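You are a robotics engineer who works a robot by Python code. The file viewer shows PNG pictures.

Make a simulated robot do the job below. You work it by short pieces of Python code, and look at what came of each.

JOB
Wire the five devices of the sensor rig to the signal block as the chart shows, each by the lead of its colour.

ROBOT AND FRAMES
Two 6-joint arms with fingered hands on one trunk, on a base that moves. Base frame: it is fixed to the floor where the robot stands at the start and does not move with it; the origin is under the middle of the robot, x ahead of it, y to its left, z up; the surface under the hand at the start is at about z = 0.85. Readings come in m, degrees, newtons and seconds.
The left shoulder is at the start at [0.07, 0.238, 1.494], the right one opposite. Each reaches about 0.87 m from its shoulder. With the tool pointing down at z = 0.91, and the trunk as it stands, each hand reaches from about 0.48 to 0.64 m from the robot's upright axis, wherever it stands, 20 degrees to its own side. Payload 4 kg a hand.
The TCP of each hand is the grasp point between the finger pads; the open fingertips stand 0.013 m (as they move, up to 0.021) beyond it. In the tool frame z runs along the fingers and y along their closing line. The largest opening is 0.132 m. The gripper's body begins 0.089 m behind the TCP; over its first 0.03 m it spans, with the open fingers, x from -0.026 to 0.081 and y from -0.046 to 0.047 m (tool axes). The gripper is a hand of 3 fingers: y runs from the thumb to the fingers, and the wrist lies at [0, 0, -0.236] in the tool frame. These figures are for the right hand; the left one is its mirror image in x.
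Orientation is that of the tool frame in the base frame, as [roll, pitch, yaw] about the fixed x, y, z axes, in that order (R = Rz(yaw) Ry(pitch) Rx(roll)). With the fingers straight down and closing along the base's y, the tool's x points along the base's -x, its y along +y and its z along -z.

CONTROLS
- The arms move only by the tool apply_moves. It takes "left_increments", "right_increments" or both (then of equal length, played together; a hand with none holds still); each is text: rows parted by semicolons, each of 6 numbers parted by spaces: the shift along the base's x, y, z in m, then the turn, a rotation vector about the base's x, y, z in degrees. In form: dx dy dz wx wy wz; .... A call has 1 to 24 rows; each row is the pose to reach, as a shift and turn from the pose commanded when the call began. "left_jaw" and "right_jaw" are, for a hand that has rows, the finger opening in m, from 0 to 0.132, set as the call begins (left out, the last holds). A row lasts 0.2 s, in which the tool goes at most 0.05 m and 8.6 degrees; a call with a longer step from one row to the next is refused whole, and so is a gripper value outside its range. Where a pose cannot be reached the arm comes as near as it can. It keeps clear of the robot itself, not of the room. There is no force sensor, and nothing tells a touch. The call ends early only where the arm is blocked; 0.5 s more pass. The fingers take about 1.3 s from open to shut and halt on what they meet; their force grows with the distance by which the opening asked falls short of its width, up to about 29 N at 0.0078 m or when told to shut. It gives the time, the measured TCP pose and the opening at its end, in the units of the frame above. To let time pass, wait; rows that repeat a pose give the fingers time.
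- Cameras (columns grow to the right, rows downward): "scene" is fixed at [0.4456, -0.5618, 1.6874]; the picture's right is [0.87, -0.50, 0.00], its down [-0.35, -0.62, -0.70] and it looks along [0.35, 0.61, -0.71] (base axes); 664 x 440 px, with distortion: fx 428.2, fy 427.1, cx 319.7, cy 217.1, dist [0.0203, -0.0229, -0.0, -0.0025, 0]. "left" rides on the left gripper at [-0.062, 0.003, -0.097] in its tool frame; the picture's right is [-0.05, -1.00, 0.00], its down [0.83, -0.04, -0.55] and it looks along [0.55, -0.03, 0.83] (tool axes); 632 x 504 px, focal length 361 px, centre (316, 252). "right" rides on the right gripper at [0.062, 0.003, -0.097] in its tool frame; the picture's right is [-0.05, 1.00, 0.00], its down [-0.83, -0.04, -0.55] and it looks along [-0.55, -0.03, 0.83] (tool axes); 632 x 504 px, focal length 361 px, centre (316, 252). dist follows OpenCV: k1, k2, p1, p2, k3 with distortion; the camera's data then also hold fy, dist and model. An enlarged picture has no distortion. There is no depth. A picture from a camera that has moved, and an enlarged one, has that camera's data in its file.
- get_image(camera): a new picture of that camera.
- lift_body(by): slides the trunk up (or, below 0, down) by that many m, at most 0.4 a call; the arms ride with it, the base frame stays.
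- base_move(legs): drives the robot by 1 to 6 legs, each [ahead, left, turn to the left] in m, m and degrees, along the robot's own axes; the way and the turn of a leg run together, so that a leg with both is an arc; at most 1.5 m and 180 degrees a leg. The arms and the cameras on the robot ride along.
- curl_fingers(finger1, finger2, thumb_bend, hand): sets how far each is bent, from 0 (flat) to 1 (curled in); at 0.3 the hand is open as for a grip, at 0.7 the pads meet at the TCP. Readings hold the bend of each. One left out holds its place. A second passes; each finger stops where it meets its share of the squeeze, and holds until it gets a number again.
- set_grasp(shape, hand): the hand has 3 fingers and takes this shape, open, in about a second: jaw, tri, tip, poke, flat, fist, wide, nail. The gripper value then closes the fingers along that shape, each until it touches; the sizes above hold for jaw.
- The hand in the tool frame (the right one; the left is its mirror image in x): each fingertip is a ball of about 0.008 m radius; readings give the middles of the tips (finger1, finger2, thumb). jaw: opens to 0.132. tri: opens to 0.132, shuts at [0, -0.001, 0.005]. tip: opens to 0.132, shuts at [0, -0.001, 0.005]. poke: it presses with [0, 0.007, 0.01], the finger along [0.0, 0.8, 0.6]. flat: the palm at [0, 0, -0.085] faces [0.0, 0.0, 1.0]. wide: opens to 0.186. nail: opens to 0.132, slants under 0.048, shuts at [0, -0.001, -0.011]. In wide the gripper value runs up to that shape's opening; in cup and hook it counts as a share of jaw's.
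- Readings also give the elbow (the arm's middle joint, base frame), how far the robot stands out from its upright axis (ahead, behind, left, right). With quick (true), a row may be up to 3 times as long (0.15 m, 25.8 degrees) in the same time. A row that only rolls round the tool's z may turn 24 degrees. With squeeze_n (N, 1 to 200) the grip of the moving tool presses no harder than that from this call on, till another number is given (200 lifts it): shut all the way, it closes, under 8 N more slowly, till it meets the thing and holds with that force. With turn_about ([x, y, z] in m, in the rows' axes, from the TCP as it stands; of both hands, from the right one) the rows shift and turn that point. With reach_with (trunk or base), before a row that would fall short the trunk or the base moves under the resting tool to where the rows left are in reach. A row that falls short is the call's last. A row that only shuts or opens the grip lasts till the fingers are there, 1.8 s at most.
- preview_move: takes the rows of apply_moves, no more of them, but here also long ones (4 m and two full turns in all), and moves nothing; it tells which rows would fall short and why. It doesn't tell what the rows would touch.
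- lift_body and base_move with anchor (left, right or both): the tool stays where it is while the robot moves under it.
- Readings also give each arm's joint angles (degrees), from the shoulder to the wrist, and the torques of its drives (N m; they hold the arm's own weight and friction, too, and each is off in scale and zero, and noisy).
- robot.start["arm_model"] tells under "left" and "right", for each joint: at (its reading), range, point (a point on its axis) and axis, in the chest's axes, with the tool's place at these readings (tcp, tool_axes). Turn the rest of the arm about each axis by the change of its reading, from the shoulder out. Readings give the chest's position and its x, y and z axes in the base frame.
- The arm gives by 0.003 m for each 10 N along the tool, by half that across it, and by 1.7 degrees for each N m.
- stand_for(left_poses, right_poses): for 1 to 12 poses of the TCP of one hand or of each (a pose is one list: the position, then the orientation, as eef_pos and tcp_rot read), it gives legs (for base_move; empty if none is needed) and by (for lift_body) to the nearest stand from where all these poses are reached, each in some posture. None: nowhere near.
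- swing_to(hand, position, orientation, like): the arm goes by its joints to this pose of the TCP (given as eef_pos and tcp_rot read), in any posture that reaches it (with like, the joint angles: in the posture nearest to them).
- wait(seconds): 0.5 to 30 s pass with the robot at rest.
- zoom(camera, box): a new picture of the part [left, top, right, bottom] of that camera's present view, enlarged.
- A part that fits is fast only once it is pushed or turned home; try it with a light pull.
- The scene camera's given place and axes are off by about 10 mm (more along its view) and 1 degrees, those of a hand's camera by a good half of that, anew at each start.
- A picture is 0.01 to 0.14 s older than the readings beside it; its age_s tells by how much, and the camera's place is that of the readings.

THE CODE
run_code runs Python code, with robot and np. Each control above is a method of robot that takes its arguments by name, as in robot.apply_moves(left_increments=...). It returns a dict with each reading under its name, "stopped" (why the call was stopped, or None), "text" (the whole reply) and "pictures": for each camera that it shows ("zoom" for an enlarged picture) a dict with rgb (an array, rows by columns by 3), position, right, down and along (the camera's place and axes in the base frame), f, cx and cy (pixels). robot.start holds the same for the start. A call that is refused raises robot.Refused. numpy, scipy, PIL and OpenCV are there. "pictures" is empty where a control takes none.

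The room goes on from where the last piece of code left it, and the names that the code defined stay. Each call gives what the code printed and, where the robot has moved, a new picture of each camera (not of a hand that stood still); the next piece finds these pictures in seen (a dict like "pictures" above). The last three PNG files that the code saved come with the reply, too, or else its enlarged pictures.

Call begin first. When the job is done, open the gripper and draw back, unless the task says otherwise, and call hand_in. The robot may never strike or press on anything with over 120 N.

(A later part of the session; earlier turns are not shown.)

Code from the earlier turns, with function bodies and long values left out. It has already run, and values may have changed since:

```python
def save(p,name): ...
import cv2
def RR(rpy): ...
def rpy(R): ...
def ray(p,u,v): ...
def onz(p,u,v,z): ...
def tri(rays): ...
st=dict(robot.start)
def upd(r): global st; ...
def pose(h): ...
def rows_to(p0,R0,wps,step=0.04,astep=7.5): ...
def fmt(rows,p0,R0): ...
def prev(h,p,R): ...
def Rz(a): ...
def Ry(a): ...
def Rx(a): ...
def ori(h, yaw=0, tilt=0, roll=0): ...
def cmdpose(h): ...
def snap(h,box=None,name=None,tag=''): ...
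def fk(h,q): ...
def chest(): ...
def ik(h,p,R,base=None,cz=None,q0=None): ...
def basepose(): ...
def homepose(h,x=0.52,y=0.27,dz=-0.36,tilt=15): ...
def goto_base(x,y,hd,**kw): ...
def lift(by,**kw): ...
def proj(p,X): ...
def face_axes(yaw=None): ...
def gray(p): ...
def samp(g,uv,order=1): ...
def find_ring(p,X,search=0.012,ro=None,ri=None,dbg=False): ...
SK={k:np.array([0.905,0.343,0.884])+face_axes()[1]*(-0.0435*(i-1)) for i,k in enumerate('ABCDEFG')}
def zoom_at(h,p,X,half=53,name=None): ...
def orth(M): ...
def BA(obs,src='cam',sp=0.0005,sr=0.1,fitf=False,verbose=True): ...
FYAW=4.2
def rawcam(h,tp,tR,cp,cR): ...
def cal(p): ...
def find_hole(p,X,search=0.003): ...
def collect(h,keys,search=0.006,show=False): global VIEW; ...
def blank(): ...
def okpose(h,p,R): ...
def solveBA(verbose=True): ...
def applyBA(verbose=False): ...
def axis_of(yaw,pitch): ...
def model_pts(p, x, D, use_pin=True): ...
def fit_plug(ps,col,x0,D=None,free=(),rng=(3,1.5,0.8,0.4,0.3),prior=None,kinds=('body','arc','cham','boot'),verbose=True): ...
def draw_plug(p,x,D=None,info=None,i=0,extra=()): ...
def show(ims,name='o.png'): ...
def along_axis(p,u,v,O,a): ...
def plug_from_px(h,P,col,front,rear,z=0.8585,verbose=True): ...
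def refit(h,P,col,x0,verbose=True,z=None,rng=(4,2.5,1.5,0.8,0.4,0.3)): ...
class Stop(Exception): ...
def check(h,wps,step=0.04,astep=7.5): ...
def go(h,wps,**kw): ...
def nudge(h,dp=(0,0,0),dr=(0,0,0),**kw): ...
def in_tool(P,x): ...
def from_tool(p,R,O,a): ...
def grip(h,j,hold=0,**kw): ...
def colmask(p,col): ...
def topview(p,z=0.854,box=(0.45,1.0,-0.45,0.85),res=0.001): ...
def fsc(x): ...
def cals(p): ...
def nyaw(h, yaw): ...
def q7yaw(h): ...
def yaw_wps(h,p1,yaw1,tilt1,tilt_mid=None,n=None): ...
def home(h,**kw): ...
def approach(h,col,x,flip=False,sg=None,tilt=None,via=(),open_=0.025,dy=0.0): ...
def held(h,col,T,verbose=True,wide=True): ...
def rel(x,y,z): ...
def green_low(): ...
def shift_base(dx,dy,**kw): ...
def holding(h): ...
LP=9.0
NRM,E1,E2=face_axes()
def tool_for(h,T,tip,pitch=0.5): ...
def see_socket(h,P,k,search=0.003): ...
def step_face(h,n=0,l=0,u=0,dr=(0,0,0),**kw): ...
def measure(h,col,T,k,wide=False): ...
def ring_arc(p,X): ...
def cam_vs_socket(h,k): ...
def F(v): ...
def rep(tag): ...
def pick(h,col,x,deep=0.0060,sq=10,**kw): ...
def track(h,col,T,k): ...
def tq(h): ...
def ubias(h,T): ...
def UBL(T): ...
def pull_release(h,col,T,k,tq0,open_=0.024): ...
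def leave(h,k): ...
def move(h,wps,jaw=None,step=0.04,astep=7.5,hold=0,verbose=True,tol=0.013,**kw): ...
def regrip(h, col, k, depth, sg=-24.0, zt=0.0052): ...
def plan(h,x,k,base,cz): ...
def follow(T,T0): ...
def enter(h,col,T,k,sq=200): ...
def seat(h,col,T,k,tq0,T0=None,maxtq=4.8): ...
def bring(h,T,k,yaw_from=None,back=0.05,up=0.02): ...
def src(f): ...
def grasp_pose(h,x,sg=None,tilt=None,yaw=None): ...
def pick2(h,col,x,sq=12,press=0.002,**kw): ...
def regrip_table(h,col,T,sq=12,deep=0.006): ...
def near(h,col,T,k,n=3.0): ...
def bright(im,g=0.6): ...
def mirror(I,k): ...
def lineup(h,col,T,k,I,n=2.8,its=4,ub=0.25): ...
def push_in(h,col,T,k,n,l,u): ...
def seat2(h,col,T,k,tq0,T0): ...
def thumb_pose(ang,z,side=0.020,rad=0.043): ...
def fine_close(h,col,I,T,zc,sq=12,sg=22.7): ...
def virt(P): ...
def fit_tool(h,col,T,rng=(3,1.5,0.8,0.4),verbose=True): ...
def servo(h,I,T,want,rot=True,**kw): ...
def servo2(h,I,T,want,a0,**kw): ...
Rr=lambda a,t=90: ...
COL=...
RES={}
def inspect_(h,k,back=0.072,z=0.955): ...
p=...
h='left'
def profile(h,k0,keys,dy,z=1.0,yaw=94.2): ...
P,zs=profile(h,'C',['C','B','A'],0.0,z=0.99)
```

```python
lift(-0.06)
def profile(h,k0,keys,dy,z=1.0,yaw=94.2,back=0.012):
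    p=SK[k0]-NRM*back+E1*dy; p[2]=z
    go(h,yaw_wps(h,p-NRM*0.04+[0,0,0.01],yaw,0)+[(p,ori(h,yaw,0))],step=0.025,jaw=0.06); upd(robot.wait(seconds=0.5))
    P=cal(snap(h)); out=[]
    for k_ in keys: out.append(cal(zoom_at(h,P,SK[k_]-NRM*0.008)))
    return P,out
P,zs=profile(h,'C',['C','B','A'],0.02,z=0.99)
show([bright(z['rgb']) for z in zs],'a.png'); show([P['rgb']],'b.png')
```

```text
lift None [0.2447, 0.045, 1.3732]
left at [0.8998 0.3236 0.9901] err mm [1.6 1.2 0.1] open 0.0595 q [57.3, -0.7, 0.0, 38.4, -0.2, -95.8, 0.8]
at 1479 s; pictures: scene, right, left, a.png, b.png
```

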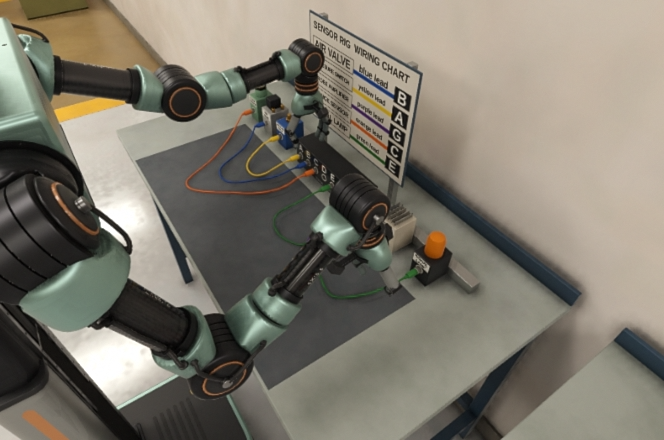

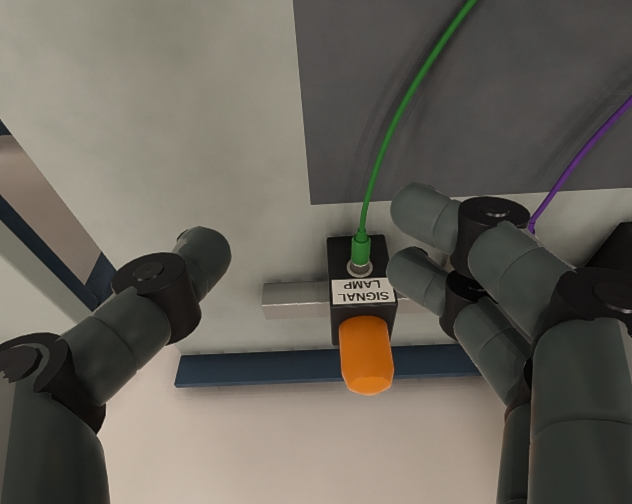

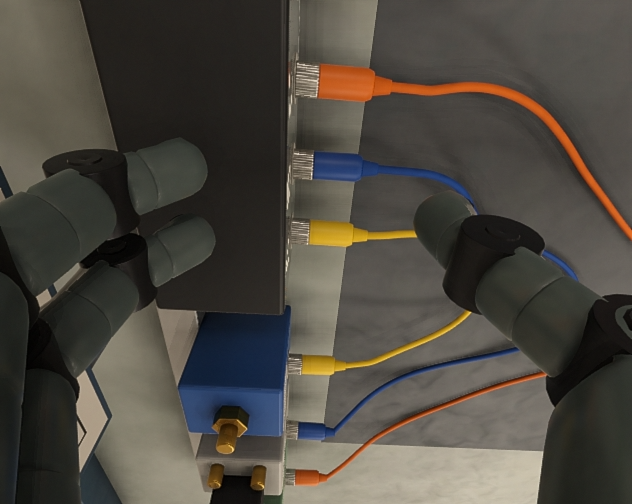

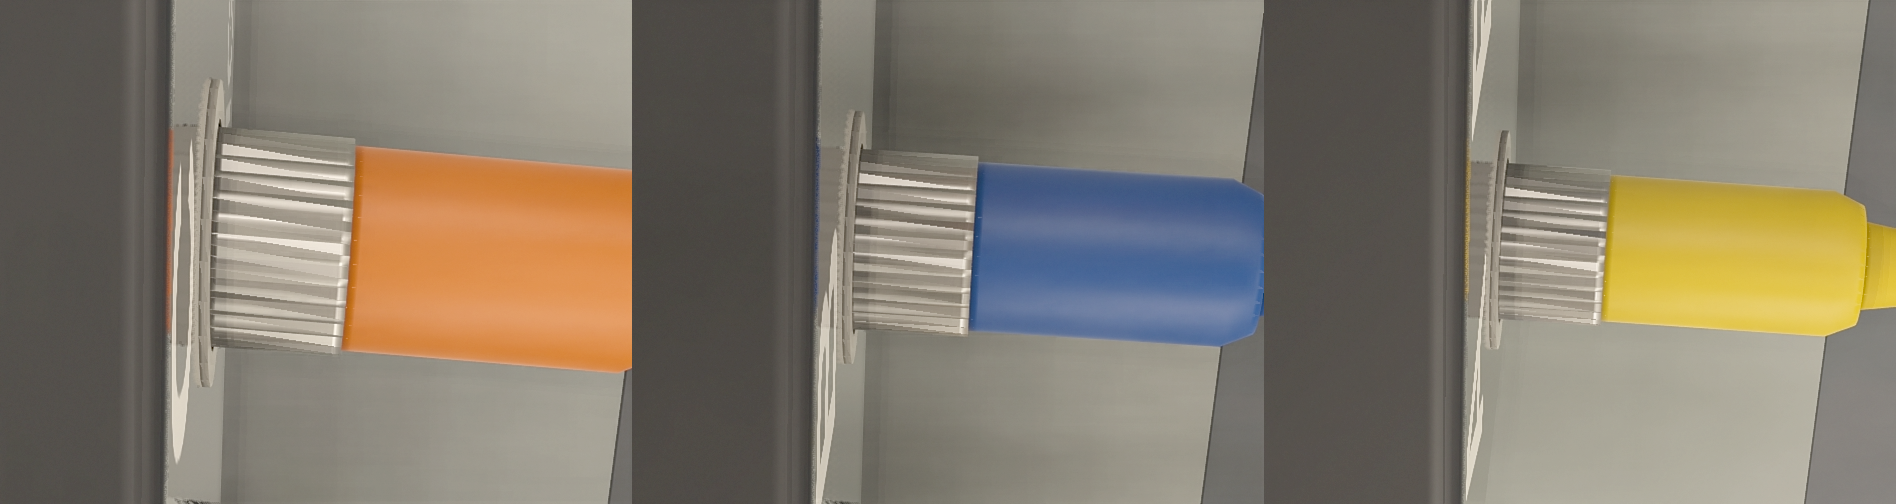

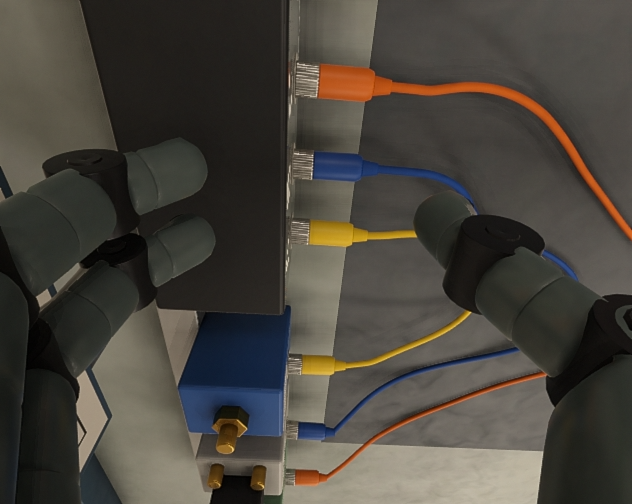

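```python
def crop(z): return bright(z['rgb'])[110:400,130:520]
def ppm(z,k): return z['f']/((SK[k]-z['position'])@z['along'])/1000
def norm(z,k,s=12.0):
    f=s/ppm(z,k); u,v=proj(z,SK[k]); M=np.array([[f,0,110-f*u],[0,f,140-f*v]])
    im=cv2.warpAffine(bright(z['rgb']),M,(380,280)); cv2.putText(im,k,(250,30),0,0.9,(255,255,255),2); return im
PF={k_:norm(z,k_) for k_,z in zip(['C','B','A'],zs)}
for k_ in ['pres','valve','range']: PF[k_]=norm(cal(zoom_at(h,P,SK[k_]-NRM*0.008)),k_)
p,R=cmdpose(h); go(h,[(p-NRM*0.04+[0,0,0.01],R)],verbose=False)
go(h,yaw_wps(h,homepose(h)[0]+[0.05,0,0],4,12),verbose=False); home(h)
goto_base(0.262,-0.15,4)
P,z2=profile(h,'G',['G','E'],0.01,z=1.0)
PF.update({k_:norm(z,k_) for k_,z in zip(['G','E'],z2)})
show([PF[k_] for k_ in ['C','B','A','E','G']],'a.png'); show([PF[k_] for k_ in ['pres','valve','range']],'b.png')
```

```text
left at [0.7418 0.351  1.0138] err mm [-0.7 -2.   0.5] open 0.0595 q [16.3, 7.5, 0.0, 110.7, 8.2, -111.8, -87.1]
base None [0.2623, -0.1486, 3.9] [0.261, -0.1501, 1.3745]
left at [0.9115 0.1435 0.9959] err mm [ 0.3 -1.3 -4.1] open 0.0595 q [55.0, 1.0, 0.0, 44.0, 0.7, -99.1, -0.4]
at 1491 s; pictures: scene, right, left, a.png, b.png
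```

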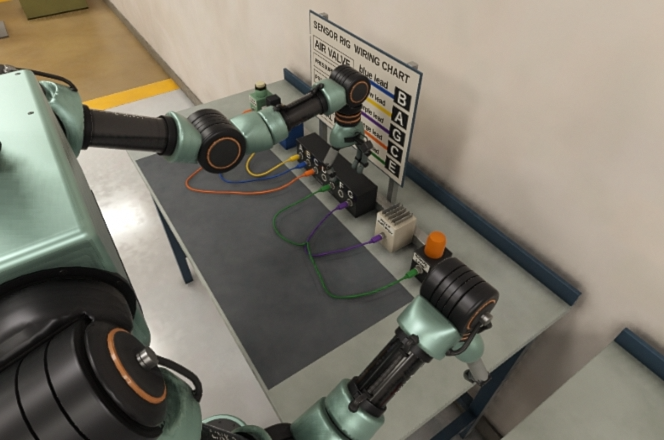

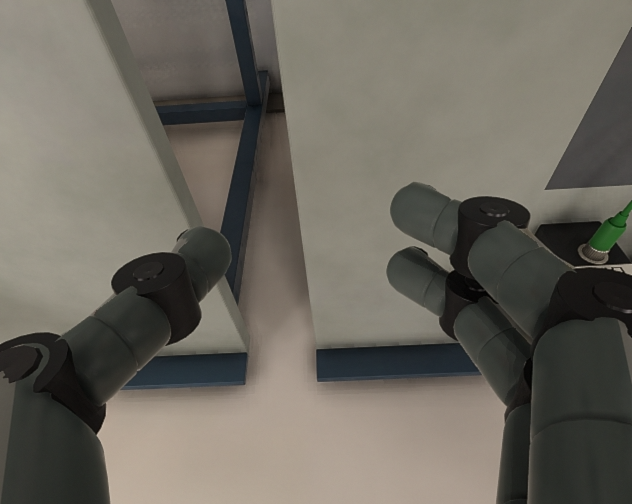

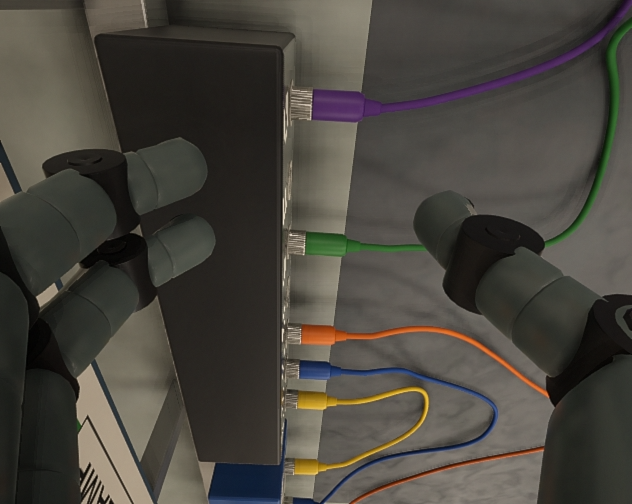

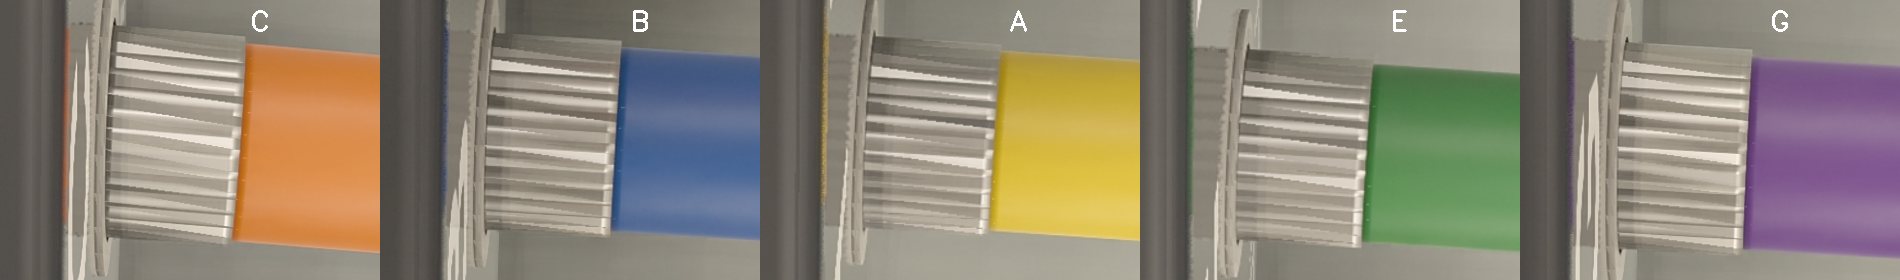

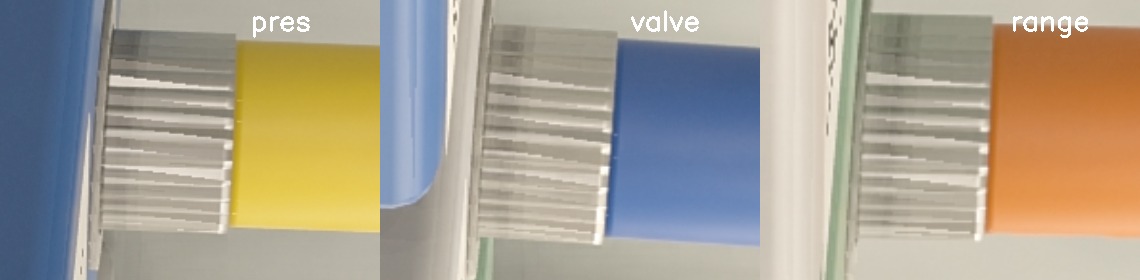

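```python
p,R=cmdpose(h); go(h,[(p-NRM*0.04+[0,0,0.01],R)],verbose=False)
go(h,yaw_wps(h,homepose(h)[0]+[0.05,0,0],4,12),verbose=False); home(h)
goto_base(0.24,0.11,4)
inspect_('right','amp',back=0.078); Pa=snap('right')
inspect_('right','lamp',back=0.078); Pl=snap('right')
p,R=cmdpose('right'); go('right',[(p-NRM*0.04+[0,0,0.03],ori('right',FYAW,12))],verbose=False); home('right')
lift(0.1)
goto_base(-0.05,0.10,0)
grip('right',0.1,squeeze_n=200,hold=2); grip('left',0.1,hold=2)
upd(robot.wait(seconds=5))
zc=snap('scene',[290,0,440,200]); zt=snap('scene',[170,70,490,310])
show([RES['amp'],RES['lamp'],Pa['rgb']],'a.png'); show([zc['rgb'],zt['rgb']],'b.png')
print(pose('left')[0],pose('right')[0],st['left_opening'],st['right_opening'])
```

```text
left at [0.7603 0.1556 1.0123] err mm [-2.4 -0.7 -1.7] open 0.0595 q [16.1, 8.1, 0.0, 110.8, 8.9, -111.6, -87.1]
base None [0.2361, 0.1078, 3.5] [0.241, 0.1102, 1.374]
amp purple depth image 9.88 read 10.45 yaw,pitch [-0.3  1.2] [90]
lamp green depth image 9.17 read 9.55 yaw,pitch [0.  0.4] [91]
right at [ 0.7726 -0.1305  1.0122] err mm [ 1.4  0.4 -2.8] open 0.0501 q [15.5, 8.4, 0.0, 111.4, 9.0, -111.5, -86.6]
lift None [0.2414, 0.1085, 1.472]
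base None [-0.0548, 0.1008, -0.0] [-0.0502, 0.1004, 1.4713]
[0.4676 0.3701 1.1122] [ 0.4628 -0.1734  1.1123] 0.0987 0.0993
at 1519 s; pictures: scene, right, left, a.png, b.png
```

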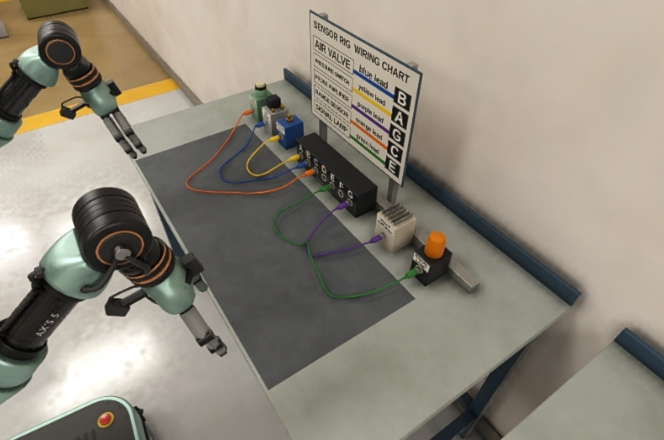

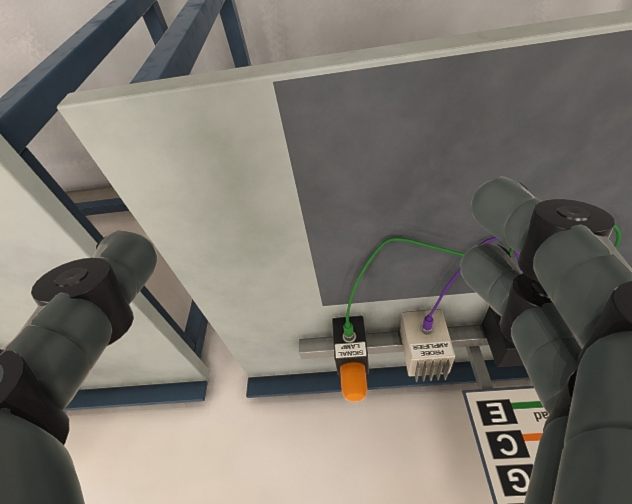

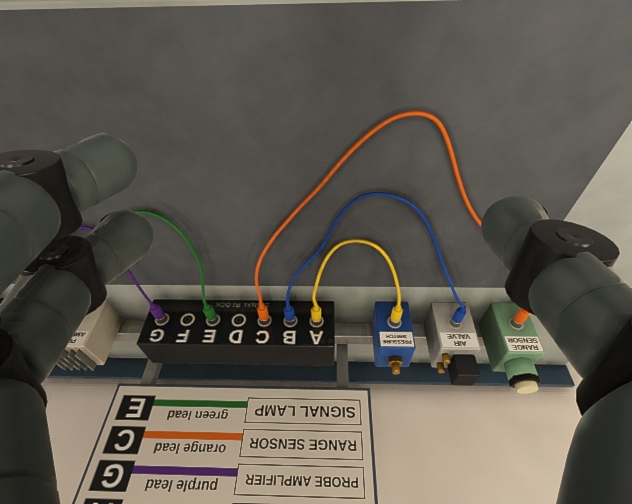

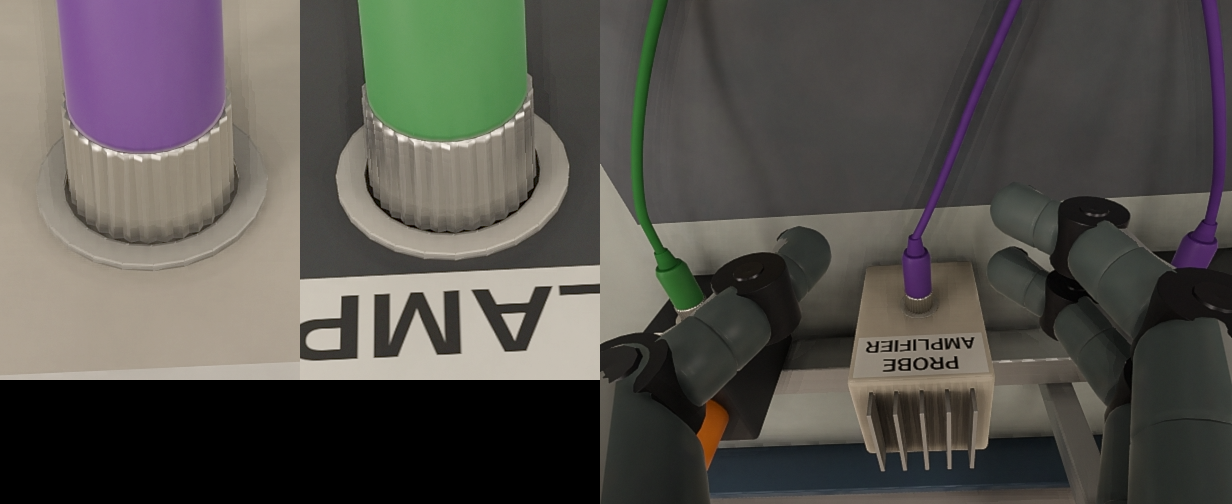

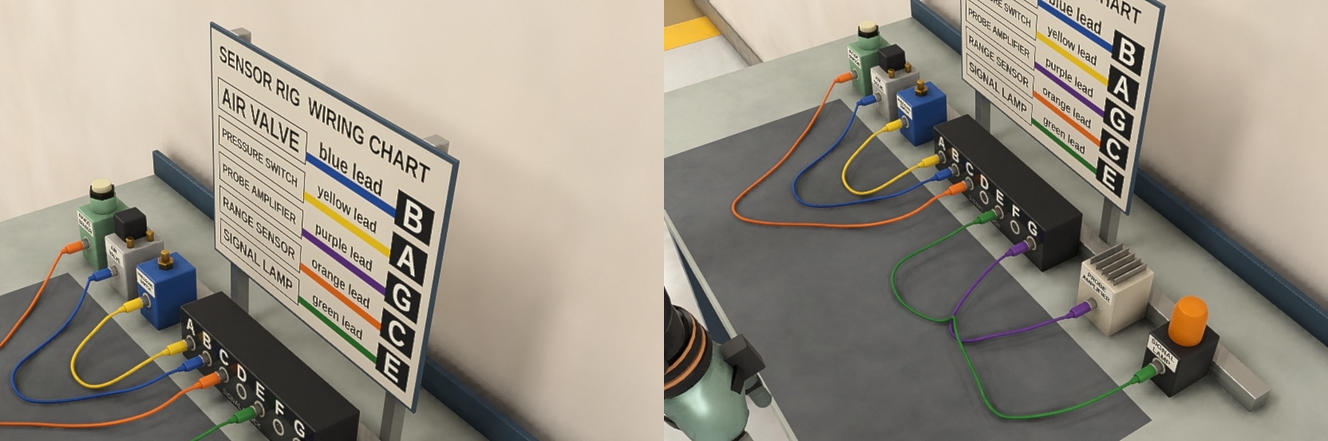

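```python
a=np.asarray(robot.start['pictures']['scene']['rgb']); b=np.asarray(snap('scene')['rgb'])
d=np.clip(np.abs(a.astype(int)-b.astype(int)).max(2)*3,0,255).astype('uint8')
show([a,b,np.dstack([d]*3)])
```

```text
at 1519 s; pictures: o.png
```

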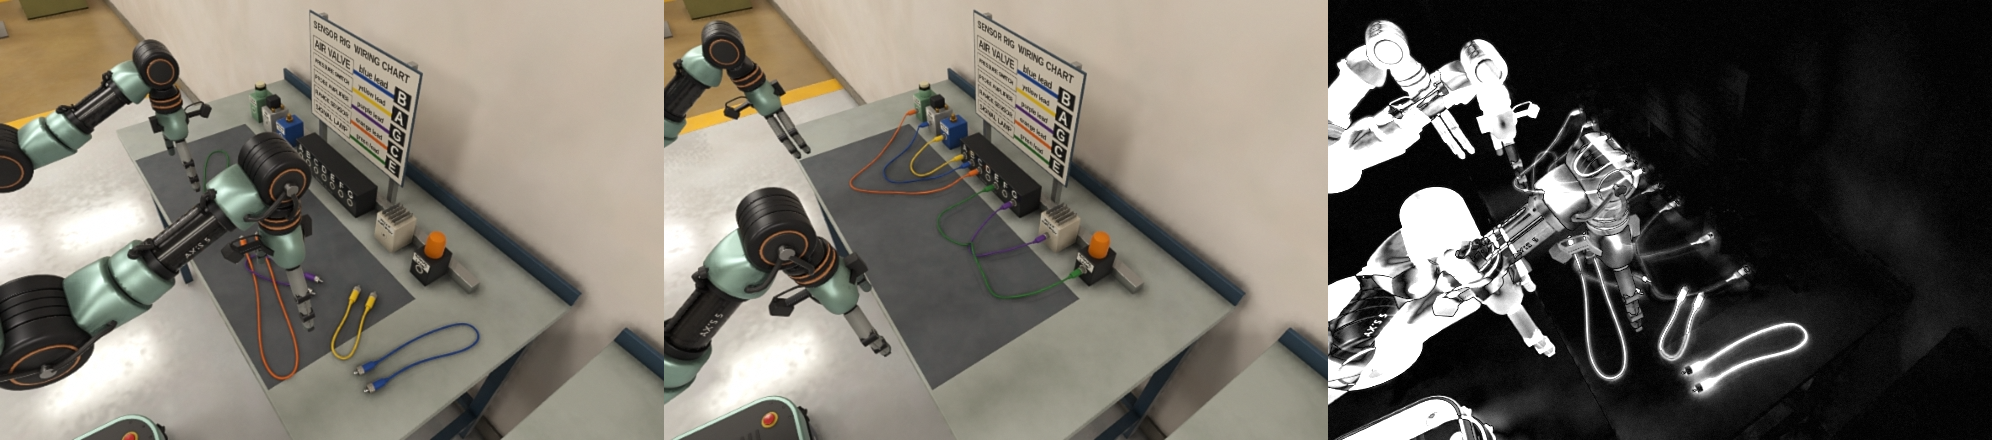

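Request:
hand_in()

```text
Handed in.
```

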